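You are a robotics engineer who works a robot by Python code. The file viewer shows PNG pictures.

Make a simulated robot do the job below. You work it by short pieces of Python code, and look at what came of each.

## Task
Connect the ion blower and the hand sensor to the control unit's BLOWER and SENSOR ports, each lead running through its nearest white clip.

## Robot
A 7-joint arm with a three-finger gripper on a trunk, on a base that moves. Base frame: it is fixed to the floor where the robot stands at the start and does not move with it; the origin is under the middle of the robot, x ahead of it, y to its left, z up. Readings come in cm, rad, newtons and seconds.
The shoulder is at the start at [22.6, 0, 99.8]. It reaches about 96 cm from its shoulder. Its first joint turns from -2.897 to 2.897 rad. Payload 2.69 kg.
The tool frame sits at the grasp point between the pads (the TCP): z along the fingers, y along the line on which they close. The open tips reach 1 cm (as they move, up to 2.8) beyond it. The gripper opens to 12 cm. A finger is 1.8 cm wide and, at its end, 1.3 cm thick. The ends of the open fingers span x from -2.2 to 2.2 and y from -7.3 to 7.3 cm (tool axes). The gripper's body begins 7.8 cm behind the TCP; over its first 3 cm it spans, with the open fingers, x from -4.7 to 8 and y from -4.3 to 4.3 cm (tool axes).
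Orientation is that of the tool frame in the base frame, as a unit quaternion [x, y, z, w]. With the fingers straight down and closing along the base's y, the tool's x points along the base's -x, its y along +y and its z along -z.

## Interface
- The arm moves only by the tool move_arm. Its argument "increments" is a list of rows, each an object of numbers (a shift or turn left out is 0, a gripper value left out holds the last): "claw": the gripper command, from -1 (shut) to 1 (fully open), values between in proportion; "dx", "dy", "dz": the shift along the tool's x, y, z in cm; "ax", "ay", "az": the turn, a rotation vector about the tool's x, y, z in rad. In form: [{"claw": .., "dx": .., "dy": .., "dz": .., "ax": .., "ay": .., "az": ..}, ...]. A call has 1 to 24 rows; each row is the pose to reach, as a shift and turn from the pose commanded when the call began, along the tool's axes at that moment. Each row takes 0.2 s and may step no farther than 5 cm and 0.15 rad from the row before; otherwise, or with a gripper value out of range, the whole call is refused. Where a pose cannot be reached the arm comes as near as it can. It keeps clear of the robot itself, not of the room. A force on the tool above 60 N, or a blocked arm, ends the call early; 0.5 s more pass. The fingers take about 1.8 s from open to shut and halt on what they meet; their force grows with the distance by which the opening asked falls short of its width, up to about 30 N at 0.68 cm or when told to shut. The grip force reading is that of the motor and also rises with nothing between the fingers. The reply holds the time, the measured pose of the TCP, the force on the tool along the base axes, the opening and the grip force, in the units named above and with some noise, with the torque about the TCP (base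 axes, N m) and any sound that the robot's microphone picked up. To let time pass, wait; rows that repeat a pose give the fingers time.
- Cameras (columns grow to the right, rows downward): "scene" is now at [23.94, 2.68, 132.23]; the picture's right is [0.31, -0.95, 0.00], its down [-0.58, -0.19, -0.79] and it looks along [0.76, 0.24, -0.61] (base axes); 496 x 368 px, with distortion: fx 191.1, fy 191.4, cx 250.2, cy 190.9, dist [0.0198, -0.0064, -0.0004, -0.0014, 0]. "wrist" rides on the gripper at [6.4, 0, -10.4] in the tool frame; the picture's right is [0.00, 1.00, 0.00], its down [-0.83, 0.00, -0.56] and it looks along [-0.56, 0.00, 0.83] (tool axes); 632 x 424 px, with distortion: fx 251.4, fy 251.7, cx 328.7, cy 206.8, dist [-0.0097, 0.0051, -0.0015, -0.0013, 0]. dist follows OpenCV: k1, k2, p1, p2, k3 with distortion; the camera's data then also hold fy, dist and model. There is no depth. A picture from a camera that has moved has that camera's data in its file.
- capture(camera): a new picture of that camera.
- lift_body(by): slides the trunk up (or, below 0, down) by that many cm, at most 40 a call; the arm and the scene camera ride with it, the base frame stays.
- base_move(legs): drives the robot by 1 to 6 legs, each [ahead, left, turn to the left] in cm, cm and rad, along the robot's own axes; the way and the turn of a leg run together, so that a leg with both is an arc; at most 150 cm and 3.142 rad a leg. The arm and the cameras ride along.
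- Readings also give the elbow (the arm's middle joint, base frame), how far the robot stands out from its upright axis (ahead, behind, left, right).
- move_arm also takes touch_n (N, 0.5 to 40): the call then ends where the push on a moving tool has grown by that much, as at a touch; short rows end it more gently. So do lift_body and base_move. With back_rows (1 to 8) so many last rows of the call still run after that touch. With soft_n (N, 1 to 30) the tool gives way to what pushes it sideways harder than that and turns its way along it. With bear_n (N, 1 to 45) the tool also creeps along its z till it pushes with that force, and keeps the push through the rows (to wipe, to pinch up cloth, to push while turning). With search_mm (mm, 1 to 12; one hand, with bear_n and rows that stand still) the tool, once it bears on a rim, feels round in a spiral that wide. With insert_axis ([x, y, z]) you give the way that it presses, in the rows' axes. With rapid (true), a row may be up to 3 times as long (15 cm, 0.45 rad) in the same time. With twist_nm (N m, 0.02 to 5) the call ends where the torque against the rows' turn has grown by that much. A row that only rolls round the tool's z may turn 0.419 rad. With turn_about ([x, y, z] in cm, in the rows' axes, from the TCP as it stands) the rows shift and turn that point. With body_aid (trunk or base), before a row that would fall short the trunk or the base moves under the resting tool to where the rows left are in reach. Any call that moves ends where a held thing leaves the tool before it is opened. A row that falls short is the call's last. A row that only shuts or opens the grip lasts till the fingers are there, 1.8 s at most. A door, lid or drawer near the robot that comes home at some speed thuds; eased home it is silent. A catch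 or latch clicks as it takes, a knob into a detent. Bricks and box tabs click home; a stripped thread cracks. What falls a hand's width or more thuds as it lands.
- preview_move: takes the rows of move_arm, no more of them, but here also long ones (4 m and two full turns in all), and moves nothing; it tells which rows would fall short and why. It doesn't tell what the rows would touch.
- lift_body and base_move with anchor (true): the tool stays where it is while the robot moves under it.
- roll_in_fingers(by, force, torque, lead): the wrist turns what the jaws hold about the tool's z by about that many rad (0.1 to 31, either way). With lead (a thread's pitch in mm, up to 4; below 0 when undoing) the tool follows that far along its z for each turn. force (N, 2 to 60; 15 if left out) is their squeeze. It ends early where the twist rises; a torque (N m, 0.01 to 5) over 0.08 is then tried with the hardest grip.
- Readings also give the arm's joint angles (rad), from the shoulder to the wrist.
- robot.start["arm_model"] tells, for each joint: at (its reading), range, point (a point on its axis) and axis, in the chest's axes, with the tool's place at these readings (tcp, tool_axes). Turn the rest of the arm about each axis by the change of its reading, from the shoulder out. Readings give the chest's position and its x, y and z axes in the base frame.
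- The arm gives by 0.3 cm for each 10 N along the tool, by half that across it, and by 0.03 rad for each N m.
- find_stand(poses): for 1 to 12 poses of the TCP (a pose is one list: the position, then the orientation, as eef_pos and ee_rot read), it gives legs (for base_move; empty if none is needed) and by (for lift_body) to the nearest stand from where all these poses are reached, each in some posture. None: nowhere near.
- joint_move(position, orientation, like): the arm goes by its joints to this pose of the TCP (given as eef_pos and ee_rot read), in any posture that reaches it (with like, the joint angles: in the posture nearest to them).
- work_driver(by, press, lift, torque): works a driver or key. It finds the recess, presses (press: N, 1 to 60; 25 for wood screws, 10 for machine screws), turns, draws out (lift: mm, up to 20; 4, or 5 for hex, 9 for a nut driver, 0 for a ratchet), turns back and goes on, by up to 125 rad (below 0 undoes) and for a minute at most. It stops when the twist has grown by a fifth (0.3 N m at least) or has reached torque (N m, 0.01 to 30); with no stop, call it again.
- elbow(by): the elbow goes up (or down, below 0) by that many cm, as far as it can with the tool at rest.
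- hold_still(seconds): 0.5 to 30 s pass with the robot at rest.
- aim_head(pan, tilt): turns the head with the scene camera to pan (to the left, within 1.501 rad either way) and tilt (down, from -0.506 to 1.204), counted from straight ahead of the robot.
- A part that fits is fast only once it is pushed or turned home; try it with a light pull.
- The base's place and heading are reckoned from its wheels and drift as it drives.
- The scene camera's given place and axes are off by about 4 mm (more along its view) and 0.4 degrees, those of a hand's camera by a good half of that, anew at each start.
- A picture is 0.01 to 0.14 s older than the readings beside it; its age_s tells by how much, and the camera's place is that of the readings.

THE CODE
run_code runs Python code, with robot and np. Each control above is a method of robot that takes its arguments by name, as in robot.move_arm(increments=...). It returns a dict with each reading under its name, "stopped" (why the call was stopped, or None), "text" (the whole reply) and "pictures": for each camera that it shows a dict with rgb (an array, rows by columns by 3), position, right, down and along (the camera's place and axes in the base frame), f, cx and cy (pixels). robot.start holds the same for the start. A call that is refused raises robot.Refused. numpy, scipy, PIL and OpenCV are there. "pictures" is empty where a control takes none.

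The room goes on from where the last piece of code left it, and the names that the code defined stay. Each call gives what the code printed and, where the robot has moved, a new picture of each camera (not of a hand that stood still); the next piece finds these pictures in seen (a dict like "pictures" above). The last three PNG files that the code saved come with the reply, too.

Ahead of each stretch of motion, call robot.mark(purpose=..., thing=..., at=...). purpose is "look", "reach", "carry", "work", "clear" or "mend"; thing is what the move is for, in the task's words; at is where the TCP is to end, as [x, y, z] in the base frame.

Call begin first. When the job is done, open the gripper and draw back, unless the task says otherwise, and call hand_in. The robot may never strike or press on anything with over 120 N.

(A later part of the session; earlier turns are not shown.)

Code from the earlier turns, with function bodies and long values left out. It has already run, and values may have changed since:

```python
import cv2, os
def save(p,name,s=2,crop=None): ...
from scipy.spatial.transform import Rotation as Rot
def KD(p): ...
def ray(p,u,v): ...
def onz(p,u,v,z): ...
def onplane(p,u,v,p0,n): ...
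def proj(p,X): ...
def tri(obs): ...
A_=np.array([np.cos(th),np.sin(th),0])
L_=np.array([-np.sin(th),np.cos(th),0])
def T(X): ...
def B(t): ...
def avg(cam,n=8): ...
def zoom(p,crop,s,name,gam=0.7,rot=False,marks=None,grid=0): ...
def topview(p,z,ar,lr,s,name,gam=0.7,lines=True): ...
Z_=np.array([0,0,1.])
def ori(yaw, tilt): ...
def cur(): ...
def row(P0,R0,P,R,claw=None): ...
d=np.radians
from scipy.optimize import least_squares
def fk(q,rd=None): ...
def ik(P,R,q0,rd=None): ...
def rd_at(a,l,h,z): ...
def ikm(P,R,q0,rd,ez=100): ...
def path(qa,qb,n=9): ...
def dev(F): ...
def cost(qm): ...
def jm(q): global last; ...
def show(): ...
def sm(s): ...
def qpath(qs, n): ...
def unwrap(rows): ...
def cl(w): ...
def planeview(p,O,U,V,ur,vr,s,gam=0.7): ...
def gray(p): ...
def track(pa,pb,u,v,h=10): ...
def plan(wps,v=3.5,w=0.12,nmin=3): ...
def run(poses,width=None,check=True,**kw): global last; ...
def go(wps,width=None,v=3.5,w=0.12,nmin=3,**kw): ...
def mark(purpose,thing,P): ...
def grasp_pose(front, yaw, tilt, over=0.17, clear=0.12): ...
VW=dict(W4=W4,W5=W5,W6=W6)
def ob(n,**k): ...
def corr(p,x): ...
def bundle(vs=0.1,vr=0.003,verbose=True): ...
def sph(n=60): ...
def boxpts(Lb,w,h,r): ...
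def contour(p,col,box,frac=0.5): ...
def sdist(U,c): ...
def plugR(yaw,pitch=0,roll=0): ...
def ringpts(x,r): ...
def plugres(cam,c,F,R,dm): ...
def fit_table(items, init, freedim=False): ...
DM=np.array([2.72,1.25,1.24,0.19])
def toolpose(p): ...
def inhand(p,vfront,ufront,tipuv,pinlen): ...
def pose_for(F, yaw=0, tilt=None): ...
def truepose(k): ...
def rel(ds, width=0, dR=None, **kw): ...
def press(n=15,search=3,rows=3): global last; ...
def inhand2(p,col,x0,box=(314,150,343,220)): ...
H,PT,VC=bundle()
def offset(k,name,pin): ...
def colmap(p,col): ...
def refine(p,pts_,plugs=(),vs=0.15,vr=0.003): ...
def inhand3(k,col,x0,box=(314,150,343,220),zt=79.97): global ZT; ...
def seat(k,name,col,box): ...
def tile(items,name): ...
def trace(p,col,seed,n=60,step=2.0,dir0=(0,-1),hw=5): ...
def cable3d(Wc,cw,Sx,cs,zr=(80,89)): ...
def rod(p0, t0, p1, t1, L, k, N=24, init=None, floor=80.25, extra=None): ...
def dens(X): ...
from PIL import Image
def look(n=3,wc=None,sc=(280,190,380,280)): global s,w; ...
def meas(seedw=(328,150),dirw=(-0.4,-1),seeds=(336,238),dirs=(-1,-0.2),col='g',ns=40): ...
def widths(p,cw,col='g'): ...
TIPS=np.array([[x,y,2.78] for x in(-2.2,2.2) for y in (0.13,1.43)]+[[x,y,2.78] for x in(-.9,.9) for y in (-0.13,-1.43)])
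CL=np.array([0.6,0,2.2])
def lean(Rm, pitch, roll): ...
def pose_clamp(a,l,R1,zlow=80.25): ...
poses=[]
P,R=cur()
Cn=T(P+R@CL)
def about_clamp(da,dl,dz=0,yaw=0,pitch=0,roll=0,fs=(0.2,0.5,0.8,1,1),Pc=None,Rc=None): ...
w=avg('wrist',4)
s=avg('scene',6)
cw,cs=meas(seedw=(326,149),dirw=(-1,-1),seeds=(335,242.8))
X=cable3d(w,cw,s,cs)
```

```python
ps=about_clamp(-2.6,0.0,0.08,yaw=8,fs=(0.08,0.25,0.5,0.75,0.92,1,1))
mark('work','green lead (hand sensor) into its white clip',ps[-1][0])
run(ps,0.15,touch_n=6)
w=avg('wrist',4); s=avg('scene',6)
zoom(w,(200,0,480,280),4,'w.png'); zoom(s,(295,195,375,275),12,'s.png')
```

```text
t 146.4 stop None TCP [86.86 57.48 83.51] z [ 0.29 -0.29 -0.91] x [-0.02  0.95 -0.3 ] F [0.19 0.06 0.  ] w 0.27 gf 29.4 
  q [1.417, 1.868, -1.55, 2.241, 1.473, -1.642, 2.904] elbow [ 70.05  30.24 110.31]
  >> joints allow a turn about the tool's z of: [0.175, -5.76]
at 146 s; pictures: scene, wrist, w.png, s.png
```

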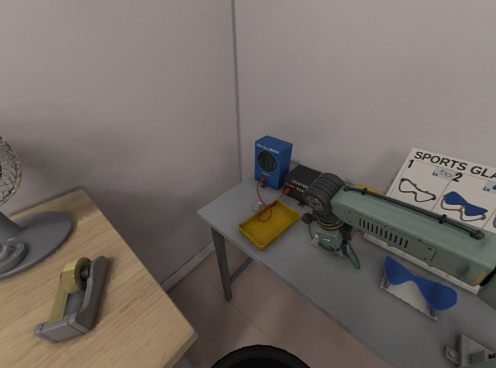

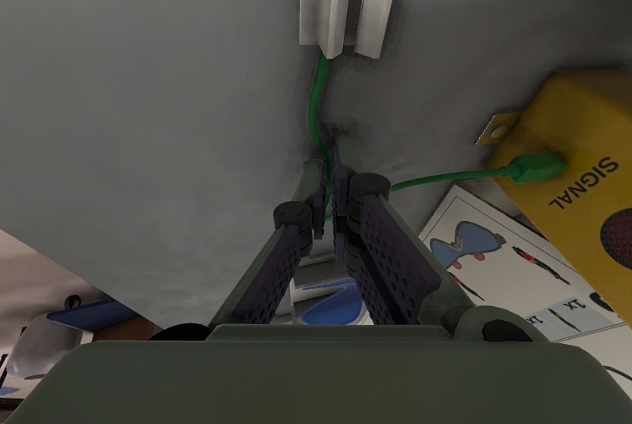

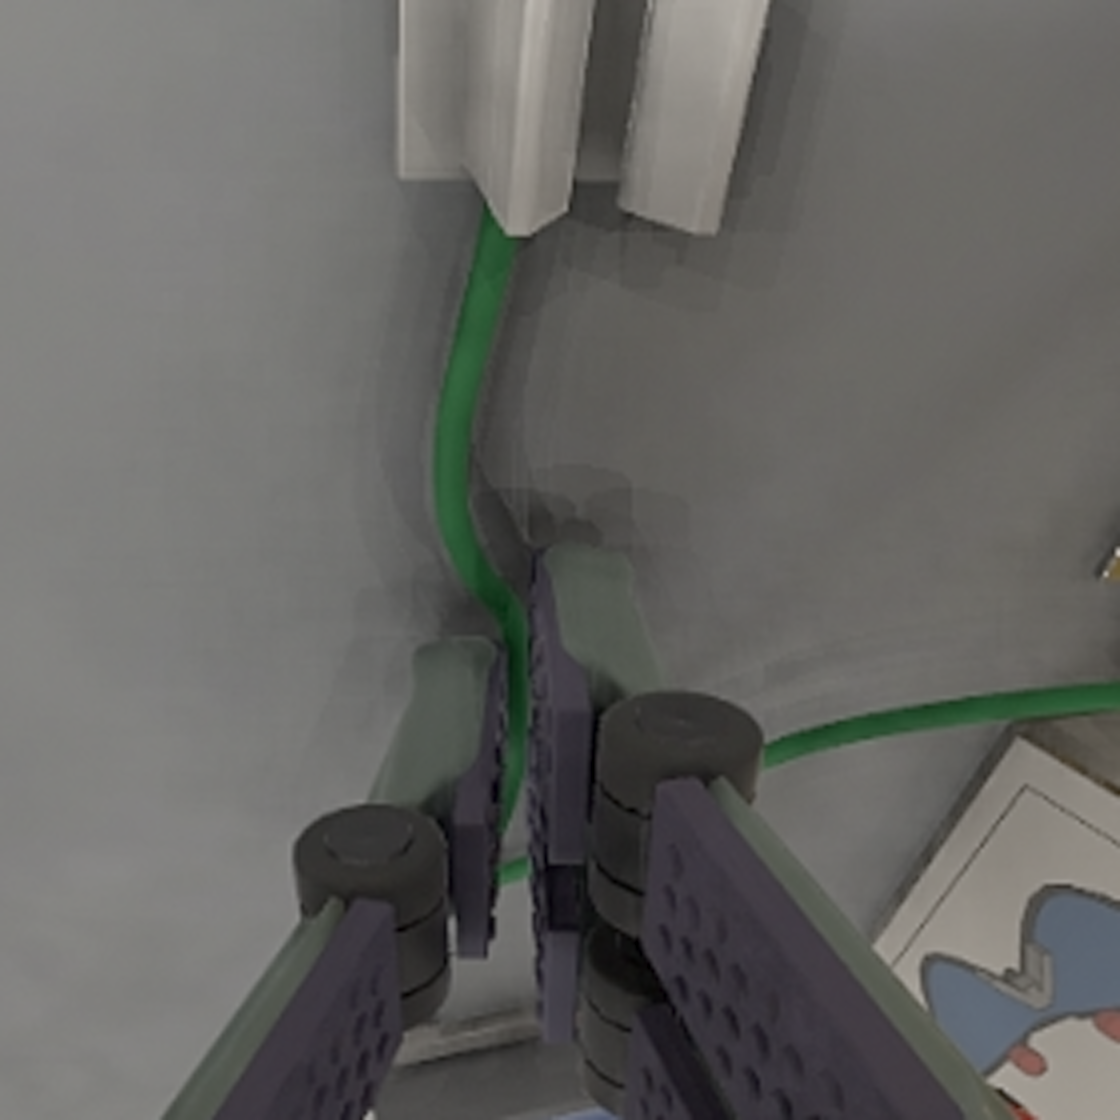

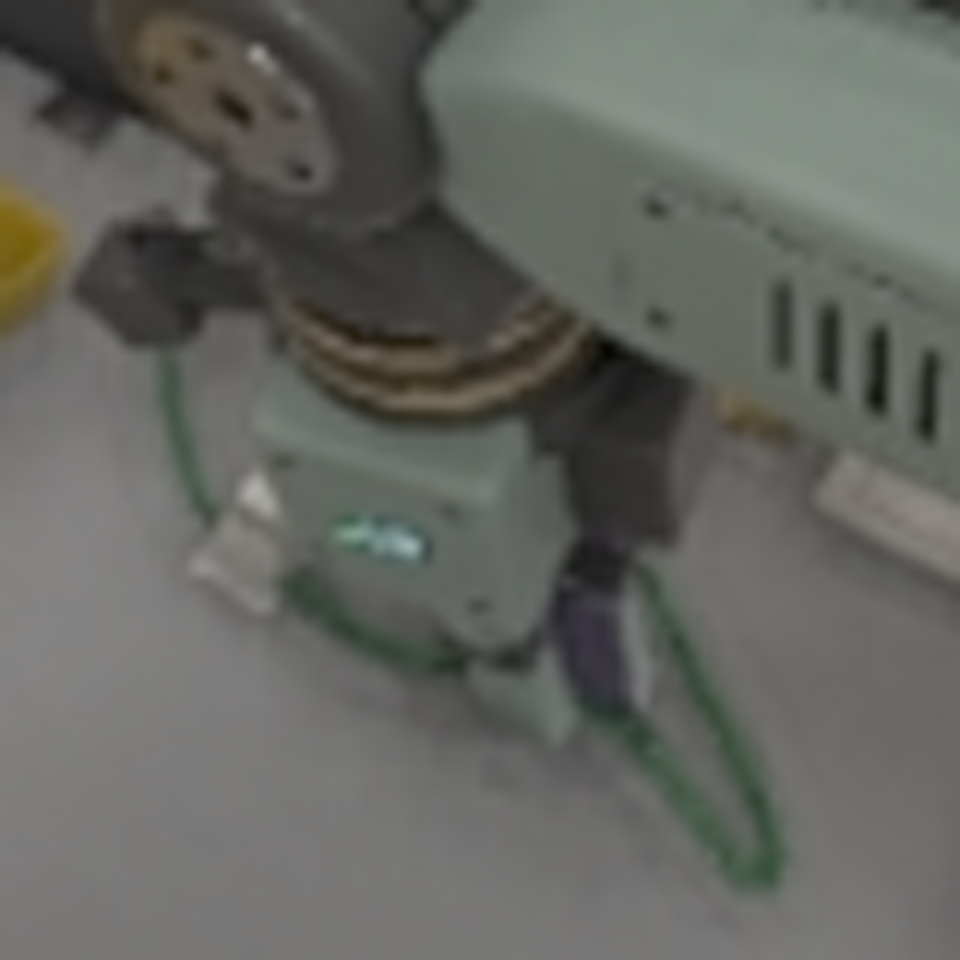

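```python
P,R=cur(); Pt_=T(P)
mark('clear','green lead (hand sensor)',B([86.0,60.0,91.0]))
run([(P+0.08*Z_,R),(P+0.15*Z_,R),(P+0.25*Z_,R),(P+0.3*Z_,R)],2.0)
go([(P+2.0*Z_-0.6*R[:,2],R),(B([86.0,60.0,91.0]),ori(d(-70),0))],width=2.6,v=2.0)
w=avg('wrist',4); s=avg('scene',6)
zoom(w,(130,0,580,330),3,'w.png'); zoom(s,(295,195,375,275),12,'s.png')
```

```text
t 147.8 stop None TCP [86.92 57.45 83.6 ] z [ 0.29 -0.29 -0.91] x [-0.02  0.95 -0.3 ] F [ 0.6  -0.23 -0.4 ] w 1.96 gf 0.0 
  q [1.417, 1.871, -1.543, 2.239, 1.478, -1.646, 2.902] elbow [ 69.68  29.78 110.08]
  >> joints allow a turn about the tool's z of: [0.175, -5.76]
t 150.0 stop None TCP [85.95 59.88 91.1 ] z [-0.01 -0.   -1.  ] x [-0.34  0.94  0.  ] F [-0.34  0.41  0.7 ] w 2.57 gf 0.0 
  q [1.445, 1.787, -1.29, 1.993, 1.894, -1.737, 2.398] elbow [ 69.19  28.68 107.83]
  >> joints allow a turn about the tool's z of: [0.524, -5.411]
at 150 s; pictures: scene, wrist, w.png, s.png
```

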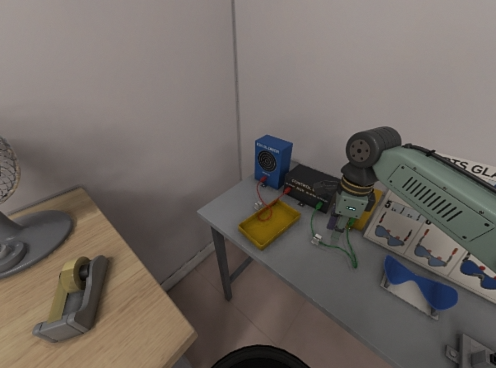

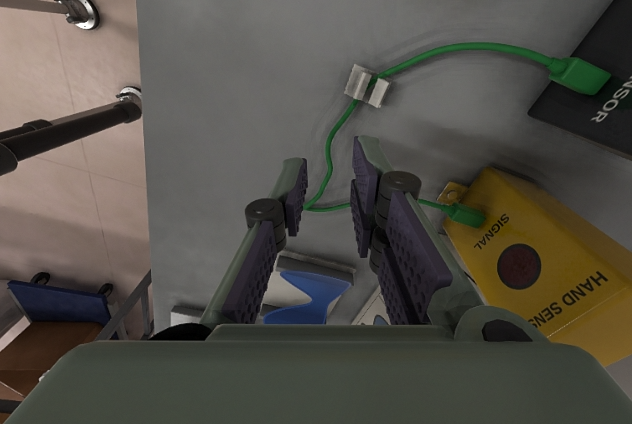

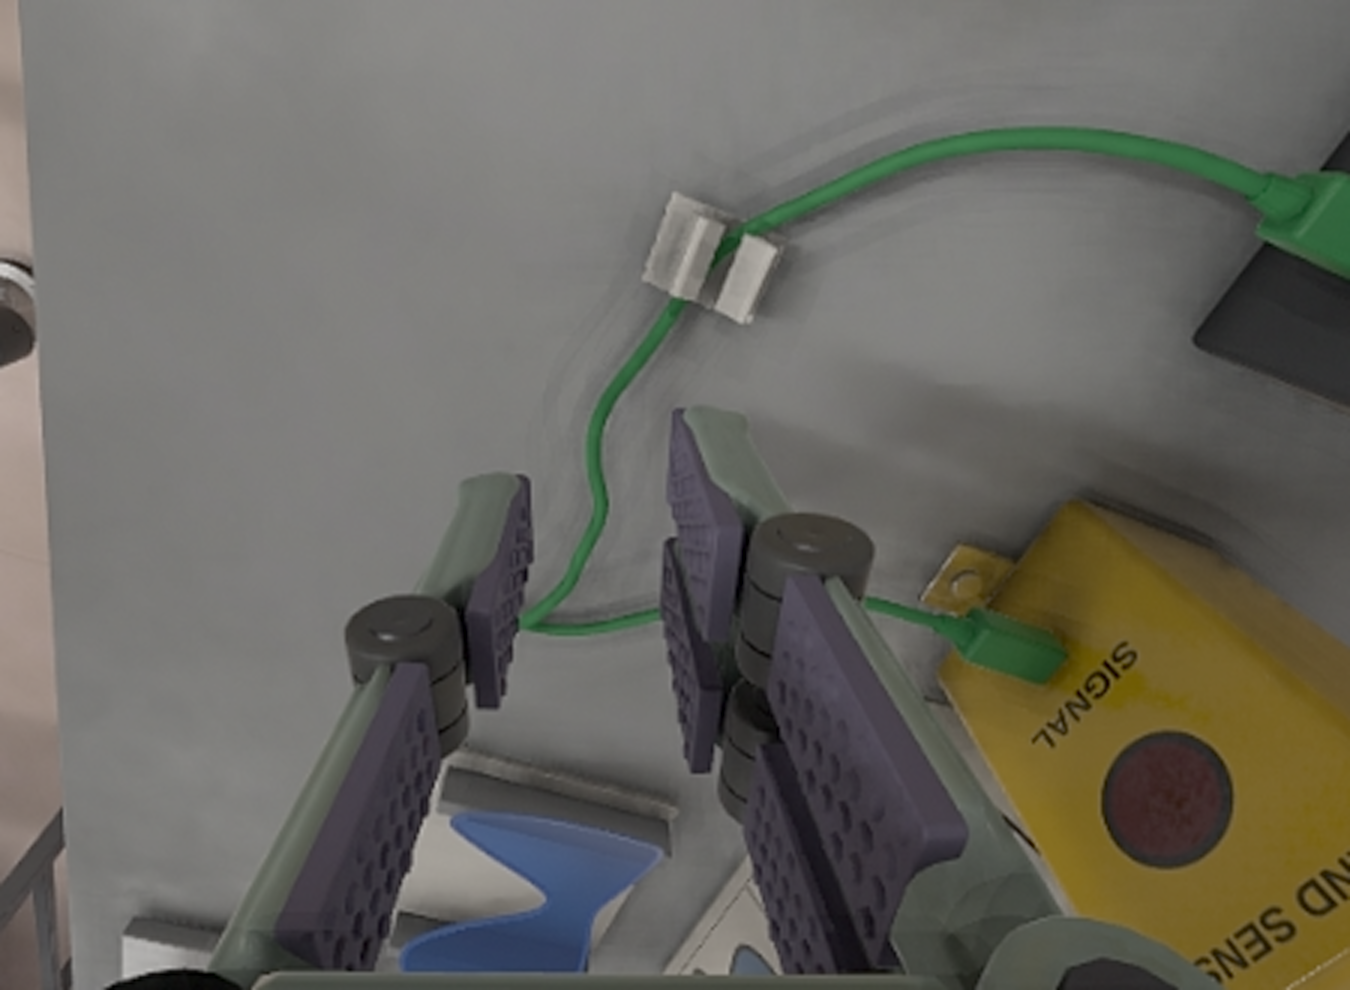

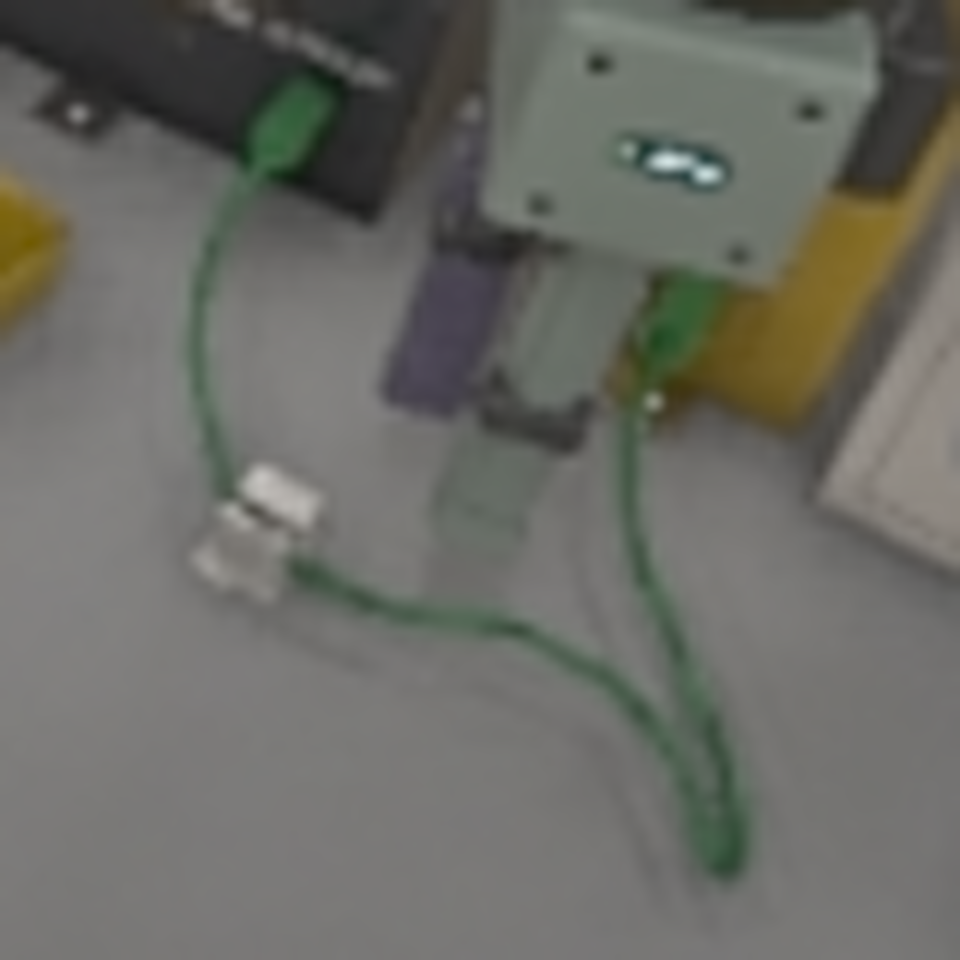

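```python
w=avg('wrist',8); s=avg('scene',8); WG=w; SG=s
zoom(w,(330,50,410,120),12,'w.png'); zoom(w,(520,30,632,130),9,'w2.png'); zoom(w,(420,170,520,250),10,'w3.png')
cw=np.array(trace(w,'g',(352,104),n=40,step=2.0,dir0=(-0.6,1)))
cs=np.array(trace(s,'g',(320,242.5),n=42,step=1.0,dir0=(1,0.4),hw=2.5))
print(cable3d(w,cw,s,cs)[::4])
cw=np.array(trace(w,'g',(384,75),n=85,step=2.0,dir0=(1,-0.5)))
cs=np.array(trace(s,'g',(313.5,235.5),n=28,step=1.0,dir0=(-0.3,-1),hw=2.5))
print(cable3d(w,cw,s,cs)[::6])
```

```text
[[86.88 62.6  80.87  0.03]
 [86.71 62.07 81.13  0.04]
 [86.51 61.56 81.43  0.01]
 [86.28 61.07 81.81  0.03]
 [86.05 60.6  82.22  0.02]
 [85.91 60.1  82.6   0.04]
 [85.92 59.57 82.9   0.06]
 [86.08 59.06 83.16  0.03]
 [86.39 58.51 83.24  0.04]
 [86.71 57.89 83.2   0.05]]
[[88.22 65.32 80.56  0.42]
 [88.91 65.89 80.19  0.02]
 [89.42 66.45 80.56  0.01]
 [89.9  66.99 80.87  0.02]
 [90.39 67.5  81.13  0.02]
 [90.94 67.95 81.32  0.03]
 [91.56 68.33 81.43  0.01]
 [92.18 68.66 81.62  0.01]
 [92.88 68.96 81.69  0.02]
 [90.62 68.24 87.79  0.  ]
 [94.79 69.56 81.02  0.01]
 [93.17 68.97 85.31  0.01]
 [94.32 69.24 84.56  0.02]
 [95.4  69.41 84.07  0.  ]
 [97.21 69.75 82.64  0.3 ]]
at 150 s; pictures: w.png, w2.png, w3.png
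```

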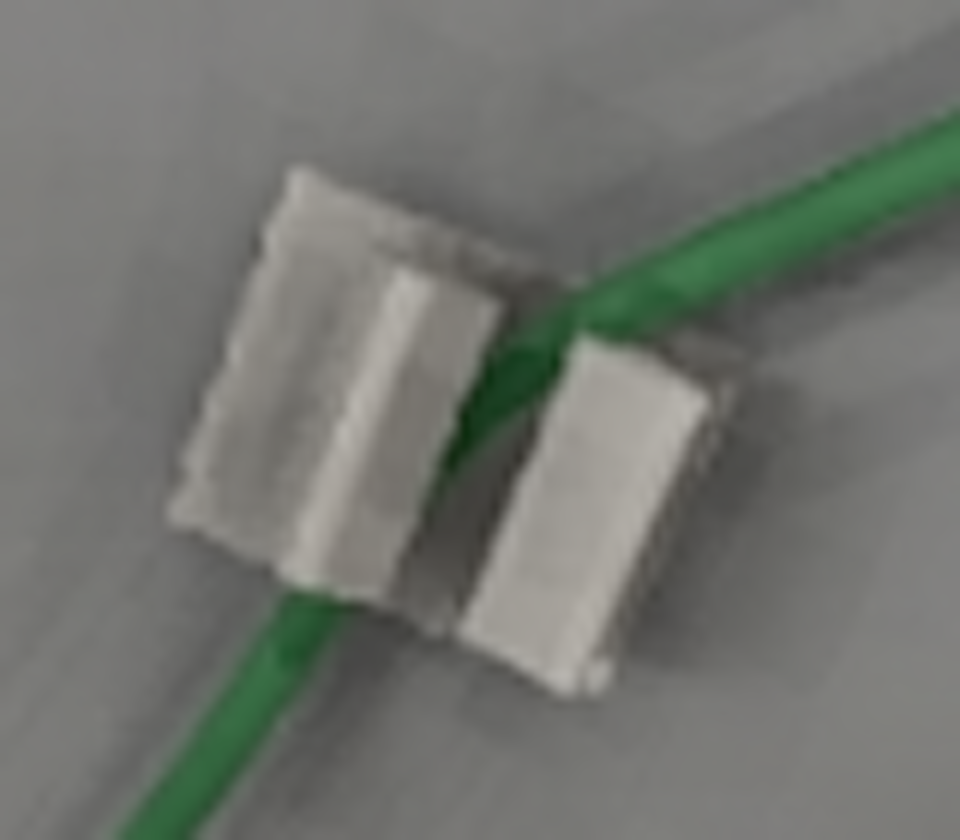

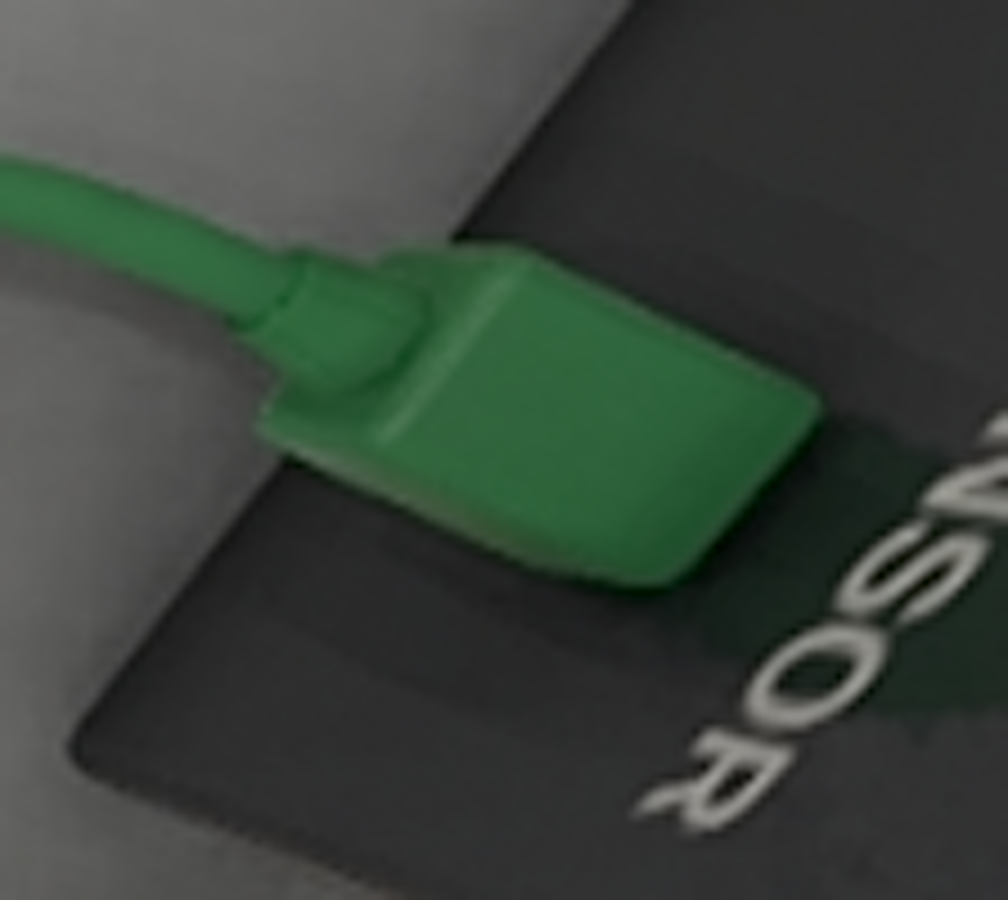

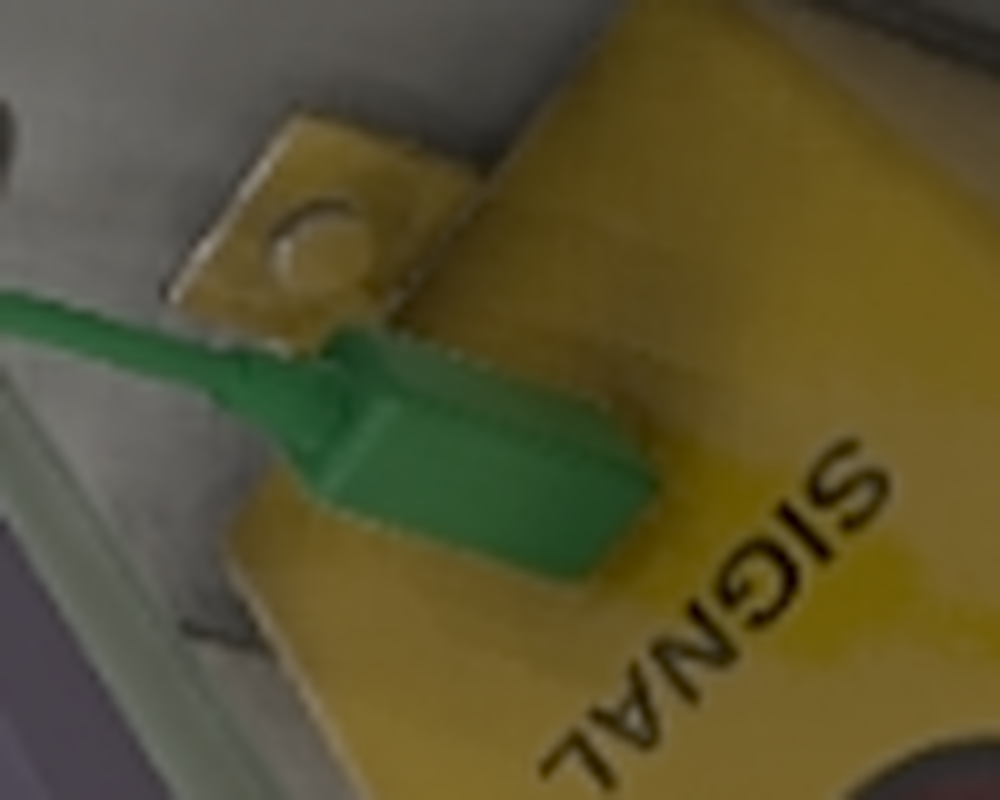

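```python
for k,v in PT.items(): print(k,np.round(v,2), np.round(proj(WG,B(v) if abs(v[0]-100)<30 and False else v),1) if False else '')
print(DM)
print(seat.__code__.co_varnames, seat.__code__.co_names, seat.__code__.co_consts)
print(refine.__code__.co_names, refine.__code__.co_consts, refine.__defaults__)
print(list(VW.keys())[-5:], list(VC.keys())[-5:])
```

```text
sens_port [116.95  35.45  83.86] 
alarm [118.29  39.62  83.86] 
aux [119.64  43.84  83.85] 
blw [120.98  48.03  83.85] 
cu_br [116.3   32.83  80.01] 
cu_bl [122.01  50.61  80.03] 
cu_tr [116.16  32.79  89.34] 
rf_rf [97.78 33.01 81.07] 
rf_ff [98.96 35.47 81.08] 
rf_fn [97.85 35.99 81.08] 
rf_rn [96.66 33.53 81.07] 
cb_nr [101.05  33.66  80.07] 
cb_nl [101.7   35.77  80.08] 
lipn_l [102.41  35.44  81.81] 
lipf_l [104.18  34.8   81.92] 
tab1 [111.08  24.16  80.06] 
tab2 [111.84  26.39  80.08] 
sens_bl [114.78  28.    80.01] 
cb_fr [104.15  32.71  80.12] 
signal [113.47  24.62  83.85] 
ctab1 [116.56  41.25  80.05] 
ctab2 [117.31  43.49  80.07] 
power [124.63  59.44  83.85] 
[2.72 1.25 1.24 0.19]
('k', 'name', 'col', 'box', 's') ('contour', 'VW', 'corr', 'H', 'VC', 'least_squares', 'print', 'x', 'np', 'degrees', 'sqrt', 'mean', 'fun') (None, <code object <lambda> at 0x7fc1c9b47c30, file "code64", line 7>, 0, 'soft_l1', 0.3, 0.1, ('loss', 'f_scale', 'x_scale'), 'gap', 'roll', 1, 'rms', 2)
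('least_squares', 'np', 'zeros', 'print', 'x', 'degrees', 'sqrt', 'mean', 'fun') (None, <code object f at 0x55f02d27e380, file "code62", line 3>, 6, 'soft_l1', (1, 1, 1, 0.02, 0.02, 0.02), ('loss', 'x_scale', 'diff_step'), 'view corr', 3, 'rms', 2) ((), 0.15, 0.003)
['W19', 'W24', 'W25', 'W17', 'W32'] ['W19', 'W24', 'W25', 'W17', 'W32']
at 150 s; pictures: none, as the robot has not moved
```

```python
f=lambda x0,y0,sc,u,v:(x0+(u+0.5)/sc-0.5,y0+(v+0.5)/sc-0.5)
obs={'cu_br':f(520,30,9,66,752),'tab1':f(420,170,10,165,298),'tab2':f(420,170,10,297,116),'cb_nl':f(330,50,12,295,168),'cb_nr':f(330,50,12,165,515),'sens_bl':f(420,170,10,652,-10)}
for k,uv in obs.items(): print(k,np.round(uv,1),np.round(proj(WG,PT[k]),1))
del obs['sens_bl']
xg=refine(WG,obs)
print(xg)
```

```text
cu_br [526.9 113.1] [[526.4 111.3]]
tab1 [436.  199.4] [[435.1 199. ]]
tab2 [449.2 181.2] [[449.3 179.6]]
cb_nl [354.1  63.5] [[352.8  61.3]]
cb_nr [343.3  92.5] [[342.1  91.8]]
sens_bl [484.8 168.6] [[485.6 165. ]]
view corr [-0.03 -0.02  0.  ] [-0.    0.01 -0.16] rms 0.9613331404705606
[-0.03 -0.02  0.   -0.    0.   -0.  ]
at 150 s; pictures: none, as the robot has not moved
```

```python
def shiftcam(p,x):
    q=dict(p); M=Rot.from_rotvec(x[3:]).as_matrix()
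    q['position']=np.array(p['position'])+x[:3]
    for k in('right','down','along'): q[k]=M@np.array(p[k])
    return q
def fitcam(p,obs,sp=0.25,sr=0.004):
    def r_(x):
        q=shiftcam(p,x)
        return np.r_[np.concatenate([(np.ravel(proj(q,PT[k] if isinstance(k,str) else np.array(k)))-uv)/0.4 for k,uv in obs.items()]),x[:3]/sp,x[3:]/sr]
    o=least_squares(r_,np.zeros(6),x_scale=[1,1,1,.02,.02,.02]); print('cam',T(o.x[:3]),np.degrees(o.x[3:]),'res px',np.round(o.fun[:-6]*0.4,1))
    return shiftcam(p,o.x)
Q=fitcam(WG,obs)
for name,cs_ in [('sens_port',[f(520,30,9,515,248),f(520,30,9,380,442),f(520,30,9,824,407),f(520,30,9,672,590)]),('signal',[f(420,170,10,392,398),f(420,170,10,315,488),f(420,170,10,660,488),f(420,170,10,578,585)])]:
    c=T(PT[name]); print(name,c)
    for uv in cs_: print('   ',T(onz(Q,uv[0],uv[1],c[2]+0.62))-c)
```

```text
cam [-0.1   0.08  0.06] [-0.    0.12  0.1 ] res px [-0.1 -0.1 -0.5  0.5  0.5 -0.5 -0.  -0.6  0.1  0.7]
sens_port [100.42  69.64  83.86]
    [-2.95  0.59  0.62]
    [-2.83 -0.56  0.62]
    [-0.23  0.61  0.62]
    [-0.16 -0.57  0.62]
signal [100.43  58.27  83.85]
    [-2.8   0.55  0.62]
    [-2.84 -0.45  0.62]
    [-0.12  0.58  0.62]
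    [-0.08 -0.52  0.62]
at 150 s; pictures: none, as the robot has not moved
```

```python
import dis
print(H, {k:np.round(v,3) for k,v in list(VC.items())[-3:]})
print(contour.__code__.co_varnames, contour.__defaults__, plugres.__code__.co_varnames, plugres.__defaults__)
dis.dis(seat)
```

```text
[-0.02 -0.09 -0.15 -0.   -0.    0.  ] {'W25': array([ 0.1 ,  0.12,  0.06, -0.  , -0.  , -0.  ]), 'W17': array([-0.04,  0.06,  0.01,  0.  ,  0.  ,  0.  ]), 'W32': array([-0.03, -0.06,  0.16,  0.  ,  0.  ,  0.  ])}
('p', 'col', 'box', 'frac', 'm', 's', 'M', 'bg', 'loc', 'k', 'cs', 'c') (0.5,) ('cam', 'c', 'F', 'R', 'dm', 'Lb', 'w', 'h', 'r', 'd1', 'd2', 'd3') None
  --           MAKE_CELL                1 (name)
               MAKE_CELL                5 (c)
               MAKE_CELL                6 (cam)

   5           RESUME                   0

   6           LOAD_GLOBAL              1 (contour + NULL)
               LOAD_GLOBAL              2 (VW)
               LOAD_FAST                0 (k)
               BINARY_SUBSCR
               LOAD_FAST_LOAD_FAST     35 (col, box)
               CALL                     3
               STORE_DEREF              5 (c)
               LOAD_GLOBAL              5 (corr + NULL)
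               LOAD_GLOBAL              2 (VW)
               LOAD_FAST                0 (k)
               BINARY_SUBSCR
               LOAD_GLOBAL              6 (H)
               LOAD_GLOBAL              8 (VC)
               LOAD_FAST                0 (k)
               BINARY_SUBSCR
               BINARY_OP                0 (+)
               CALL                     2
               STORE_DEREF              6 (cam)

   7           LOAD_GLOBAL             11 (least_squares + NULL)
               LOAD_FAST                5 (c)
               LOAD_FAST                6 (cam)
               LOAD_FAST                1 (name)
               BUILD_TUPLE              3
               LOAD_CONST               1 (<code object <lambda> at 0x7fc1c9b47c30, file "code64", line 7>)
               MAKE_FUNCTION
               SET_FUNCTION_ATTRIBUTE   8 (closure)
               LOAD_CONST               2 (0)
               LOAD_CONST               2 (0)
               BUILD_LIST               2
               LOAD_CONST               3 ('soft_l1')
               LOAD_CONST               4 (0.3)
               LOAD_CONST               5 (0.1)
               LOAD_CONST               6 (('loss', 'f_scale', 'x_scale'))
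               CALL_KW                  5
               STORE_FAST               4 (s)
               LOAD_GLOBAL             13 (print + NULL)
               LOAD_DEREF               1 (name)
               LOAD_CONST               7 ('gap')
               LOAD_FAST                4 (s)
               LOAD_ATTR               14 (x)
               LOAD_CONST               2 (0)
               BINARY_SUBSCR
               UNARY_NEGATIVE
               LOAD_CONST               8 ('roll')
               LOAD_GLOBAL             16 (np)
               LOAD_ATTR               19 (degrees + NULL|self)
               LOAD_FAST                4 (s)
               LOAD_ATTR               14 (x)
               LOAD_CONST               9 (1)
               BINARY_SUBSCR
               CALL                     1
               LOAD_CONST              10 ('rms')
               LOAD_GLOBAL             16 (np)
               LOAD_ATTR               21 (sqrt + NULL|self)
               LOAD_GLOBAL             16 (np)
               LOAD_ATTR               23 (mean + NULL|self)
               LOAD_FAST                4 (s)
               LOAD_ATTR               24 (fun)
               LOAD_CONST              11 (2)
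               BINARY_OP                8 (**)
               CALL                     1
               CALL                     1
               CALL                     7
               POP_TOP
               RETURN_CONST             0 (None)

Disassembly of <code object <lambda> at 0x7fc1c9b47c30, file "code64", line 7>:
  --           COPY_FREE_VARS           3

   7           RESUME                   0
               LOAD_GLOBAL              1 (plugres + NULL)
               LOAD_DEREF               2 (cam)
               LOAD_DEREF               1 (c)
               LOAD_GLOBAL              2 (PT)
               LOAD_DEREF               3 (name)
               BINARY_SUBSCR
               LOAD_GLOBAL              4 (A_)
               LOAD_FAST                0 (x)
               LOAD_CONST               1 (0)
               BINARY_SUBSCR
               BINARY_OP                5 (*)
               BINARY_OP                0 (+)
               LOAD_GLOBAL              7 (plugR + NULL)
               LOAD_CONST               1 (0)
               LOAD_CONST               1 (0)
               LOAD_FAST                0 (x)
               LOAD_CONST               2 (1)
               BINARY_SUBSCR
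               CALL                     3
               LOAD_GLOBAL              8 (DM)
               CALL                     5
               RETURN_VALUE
at 150 s; pictures: none, as the robot has not moved
```

```python
def seat2(p,cam,name,col,box):
    c=contour(p,col,box)
    o=least_squares(lambda x:plugres(cam,c,PT[name]+A_*x[0],plugR(0,0,x[1]),DM),[0,0],loss='soft_l1',f_scale=0.3,x_scale=0.1)
    o2=least_squares(lambda x:plugres(cam,c,PT[name]+A_*x[0]+Z_*x[2]+L_*x[3],plugR(0,0,x[1]),DM),[0,0,0,0],loss='soft_l1',f_scale=0.3,x_scale=0.1)
    print(name,'gap %.3f roll %.1f rms %.2f'%(-o.x[0],np.degrees(o.x[1]),np.sqrt(np.mean(o.fun**2))),'| free',np.round(o2.x,2),'%.2f'%np.sqrt(np.mean(o2.fun**2)))
def boxof(cam,name,m=6):
    c=PT[name]; X=np.array([c+A_*a+L_*l+Z_*z for a in(-3.5,0) for l in(-.7,.7) for z in(-.7,.7)])
    uv=np.array([np.ravel(proj(cam,x)) for x in X]); return tuple(int(v) for v in np.r_[uv.min(0)-m*0.3,uv.max(0)+m*0.3])
for cam in (Q,corr(WG,H+xg)):
    for n_ in('sens_port','signal'): seat2(WG,cam,n_,'g',boxof(cam,n_))
for k in ('W25','W24','W19','W17','W32'):
    cam=corr(VW[k],H+VC[k])
    for n_ in('sens_port','signal'):
        b=boxof(cam,n_)
        if b[0]>0 and b[1]>0 and b[2]<632 and b[3]<424:
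            try: print(k,b,end=' '); seat2(VW[k],cam,n_,'g',b)
            except Exception as e: print(e)
```

```text
sens_port gap 0.111 roll -1.9 rms 0.75 | free [-0.39  0.    0.31 -0.05] 0.72
signal gap -0.080 roll 7.9 rms 1.21 | free [-0.94 -0.03  1.13  0.49] 0.85
sens_port gap 0.118 roll -2.2 rms 0.74 | free [-0.4   0.    0.31 -0.05] 0.68
signal gap -0.079 roll 8.0 rms 1.21 | free [-0.93 -0.03  1.13  0.49] 0.85
W24 (535, 150, 620, 236) sens_port gap -0.002 roll -2.4 rms 0.59 | free [-0.21 -0.01  0.14 -0.13] 0.47
W24 (310, 217, 359, 278) signal gap 0.661 roll -15.5 rms 4.26 | free [-2.01 -0.23  1.16  0.49] 3.93
W19 (90, 178, 157, 238) sens_port gap 0.059 roll -2.6 rms 0.74 | free [-0.31 -0.02  0.3   0.28] 0.35
W32 (481, 185, 545, 243) sens_port gap 0.004 roll -1.4 rms 0.44 | free [-0.24 -0.02  0.23 -0.23] 0.35
W32 (318, 184, 346, 243) signal gap 0.016 roll 3.8 rms 4.59 | free [-1.97  0.03  1.42 -0.23] 2.26
at 150 s; pictures: none, as the robot has not moved
```

```python
from scipy.ndimage import map_coordinates, gaussian_filter
def projN(cam,X):
    return np.array(proj(cam,X)).reshape(-1,2)
def face(cam,p,a,lr,zr,sc=60):
    ll=np.arange(lr[1],lr[0],-1/sc); zz=np.arange(zr[1],zr[0],-1/sc)
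    Lg,Zg=np.meshgrid(ll,zz); X=a*A_+Lg[...,None]*L_+Zg[...,None]*Z_+B([0,0,0])
    uv=projN(cam,X.reshape(-1,3)).reshape(Lg.shape+(2,)).astype(np.float32)
    return cv2.remap(p['rgb'].astype(np.float32),uv[...,0],uv[...,1],cv2.INTER_CUBIC)
ims_=[]
for cam,p in [(corr(VW['W32'],H+VC['W32']),VW['W32']),(corr(VW['W24'],H+VC['W24']),VW['W24']),(Q,WG)]:
    im=face(cam,p,100.42,(66.3,72.8),(79.5,87.5)); im=np.clip(255*(np.clip(im,0,255)/160)**0.6,0,255).astype(np.uint8)
    im[::60,:]=(255,0,0); im[:,::60]=(255,0,0); ims_.append(im)
Image.fromarray(np.concatenate(ims_,1)).save('w.png')
```

```text
at 150 s; pictures: w.png
```

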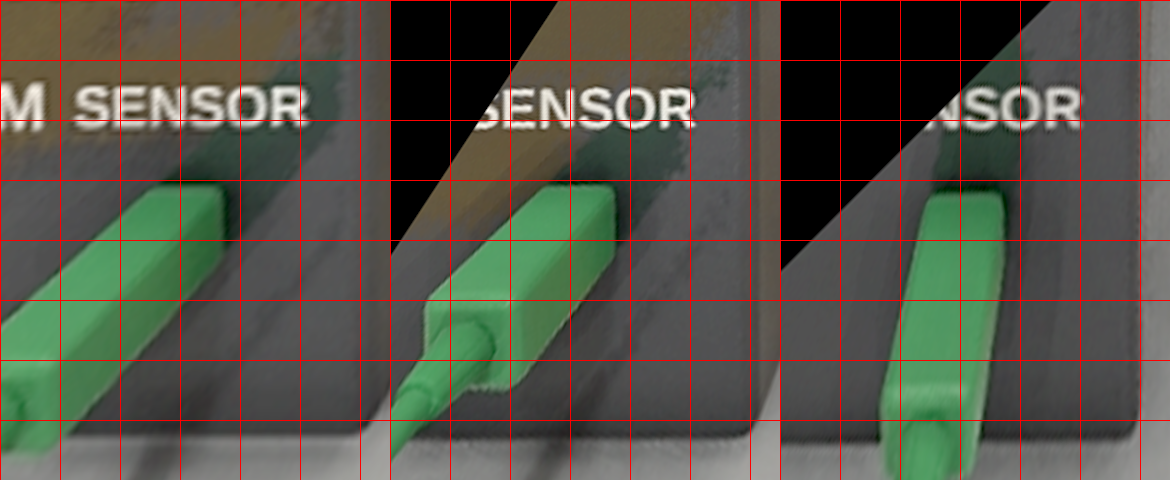

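```python
from scipy.ndimage import shift as ndshift
cams={'W32':(corr(VW['W32'],H+VC['W32']),VW['W32']),'W24':(corr(VW['W24'],H+VC['W24']),VW['W24']),'W19':(corr(VW['W19'],H+VC['W19']),VW['W19']),'WG':(Q,WG)}
def top(cam,p,z,ar,lr,sc=100):
    ll=np.arange(lr[1],lr[0],-1/sc); aa=np.arange(ar[1],ar[0],-1/sc)
    Lg,Ag=np.meshgrid(ll,aa); X=Ag[...,None]*A_+Lg[...,None]*L_+z*Z_+B([0,0,0])
    uv=projN(cam,X.reshape(-1,3)).reshape(Lg.shape+(2,)).astype(np.float32)
    return cv2.remap(p['rgb'].astype(np.float32),uv[...,0],uv[...,1],cv2.INTER_CUBIC)
ims_=[]
for k,(cam,p) in cams.items():
    print(k,T(cam['position']))
    im=top(cam,p,84.48,(95.42,103.42),(68.14,71.14)); im=np.clip(255*(np.clip(im,0,255)/130)**0.8,0,255).astype(np.uint8)
    im[::100,::3]=(255,0,0); im[::3,::150]=(255,0,0); ims_.append(im)
Image.fromarray(np.concatenate(ims_,1)).save('w.png')
```

```text
W32 [87.76 58.1  95.61]
W24 [87.26 62.45 91.99]
W19 [88.3  82.79 96.16]
WG [ 83.72  66.09 101.63]
at 150 s; pictures: w.png
```

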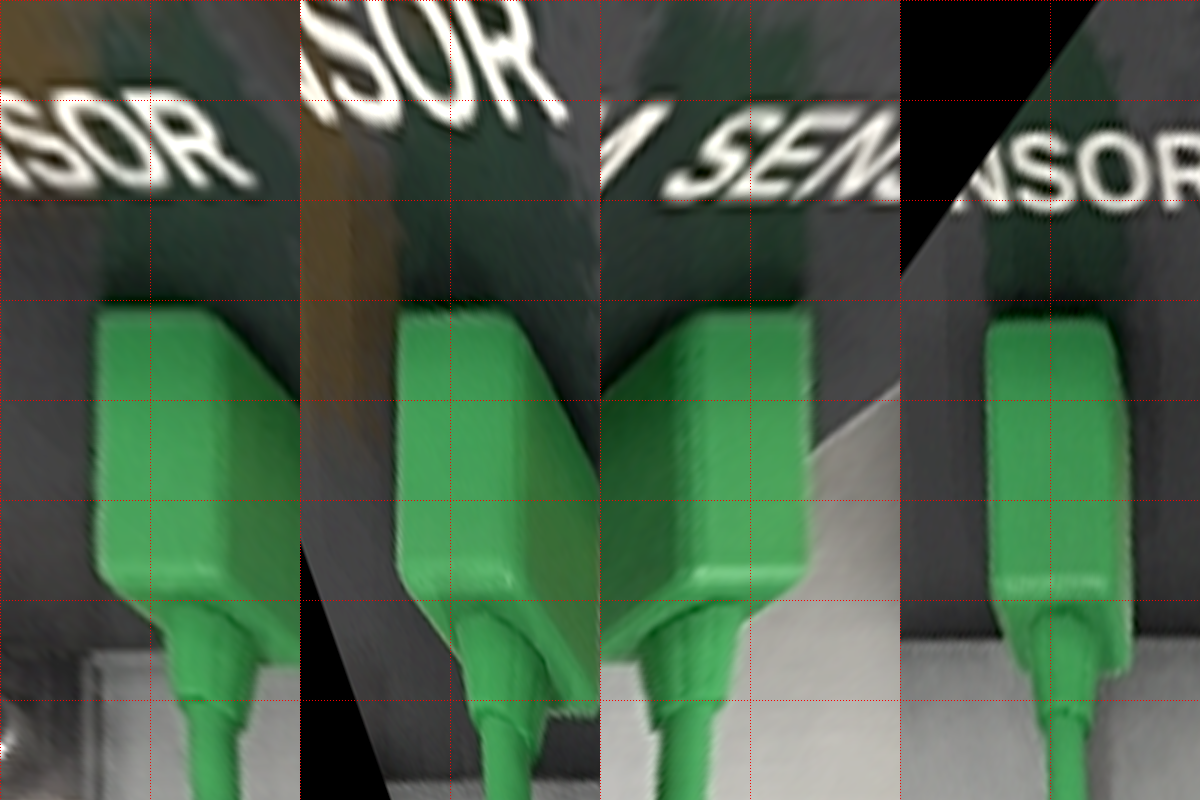

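```python
mark('reach','yellow tray, to nudge it 2 cm away from the blower lead\'s clip',B([89.5,77.0,83.7]))
go([(B([86.6,69.0,92.6]),ori(d(-35),0)),(B([87.3,77.5,91.5]),ori(d(0),0))],width=2.6)
w=avg('wrist',8); s=avg('scene',8); WT=w; ST=s
zoom(w,(0,0,632,330),2.2,'w.png'); zoom(s,(235,170,325,255),11,'s.png')
```

```text
t 152.9 stop None TCP [87.42 77.73 91.62] z [ 0. -0. -1.] x [-1. -0. -0.] F [-0.38  0.19  0.  ] w 2.57 gf 0.0 
  q [0.953, 1.785, -1.347, 1.737, 1.824, -1.752, 1.403] elbow [ 78.32  43.49 107.51]
  >> joints allow a turn about the tool's z of: [1.745, -4.363]
at 153 s; pictures: scene, wrist, w.png, s.png
```

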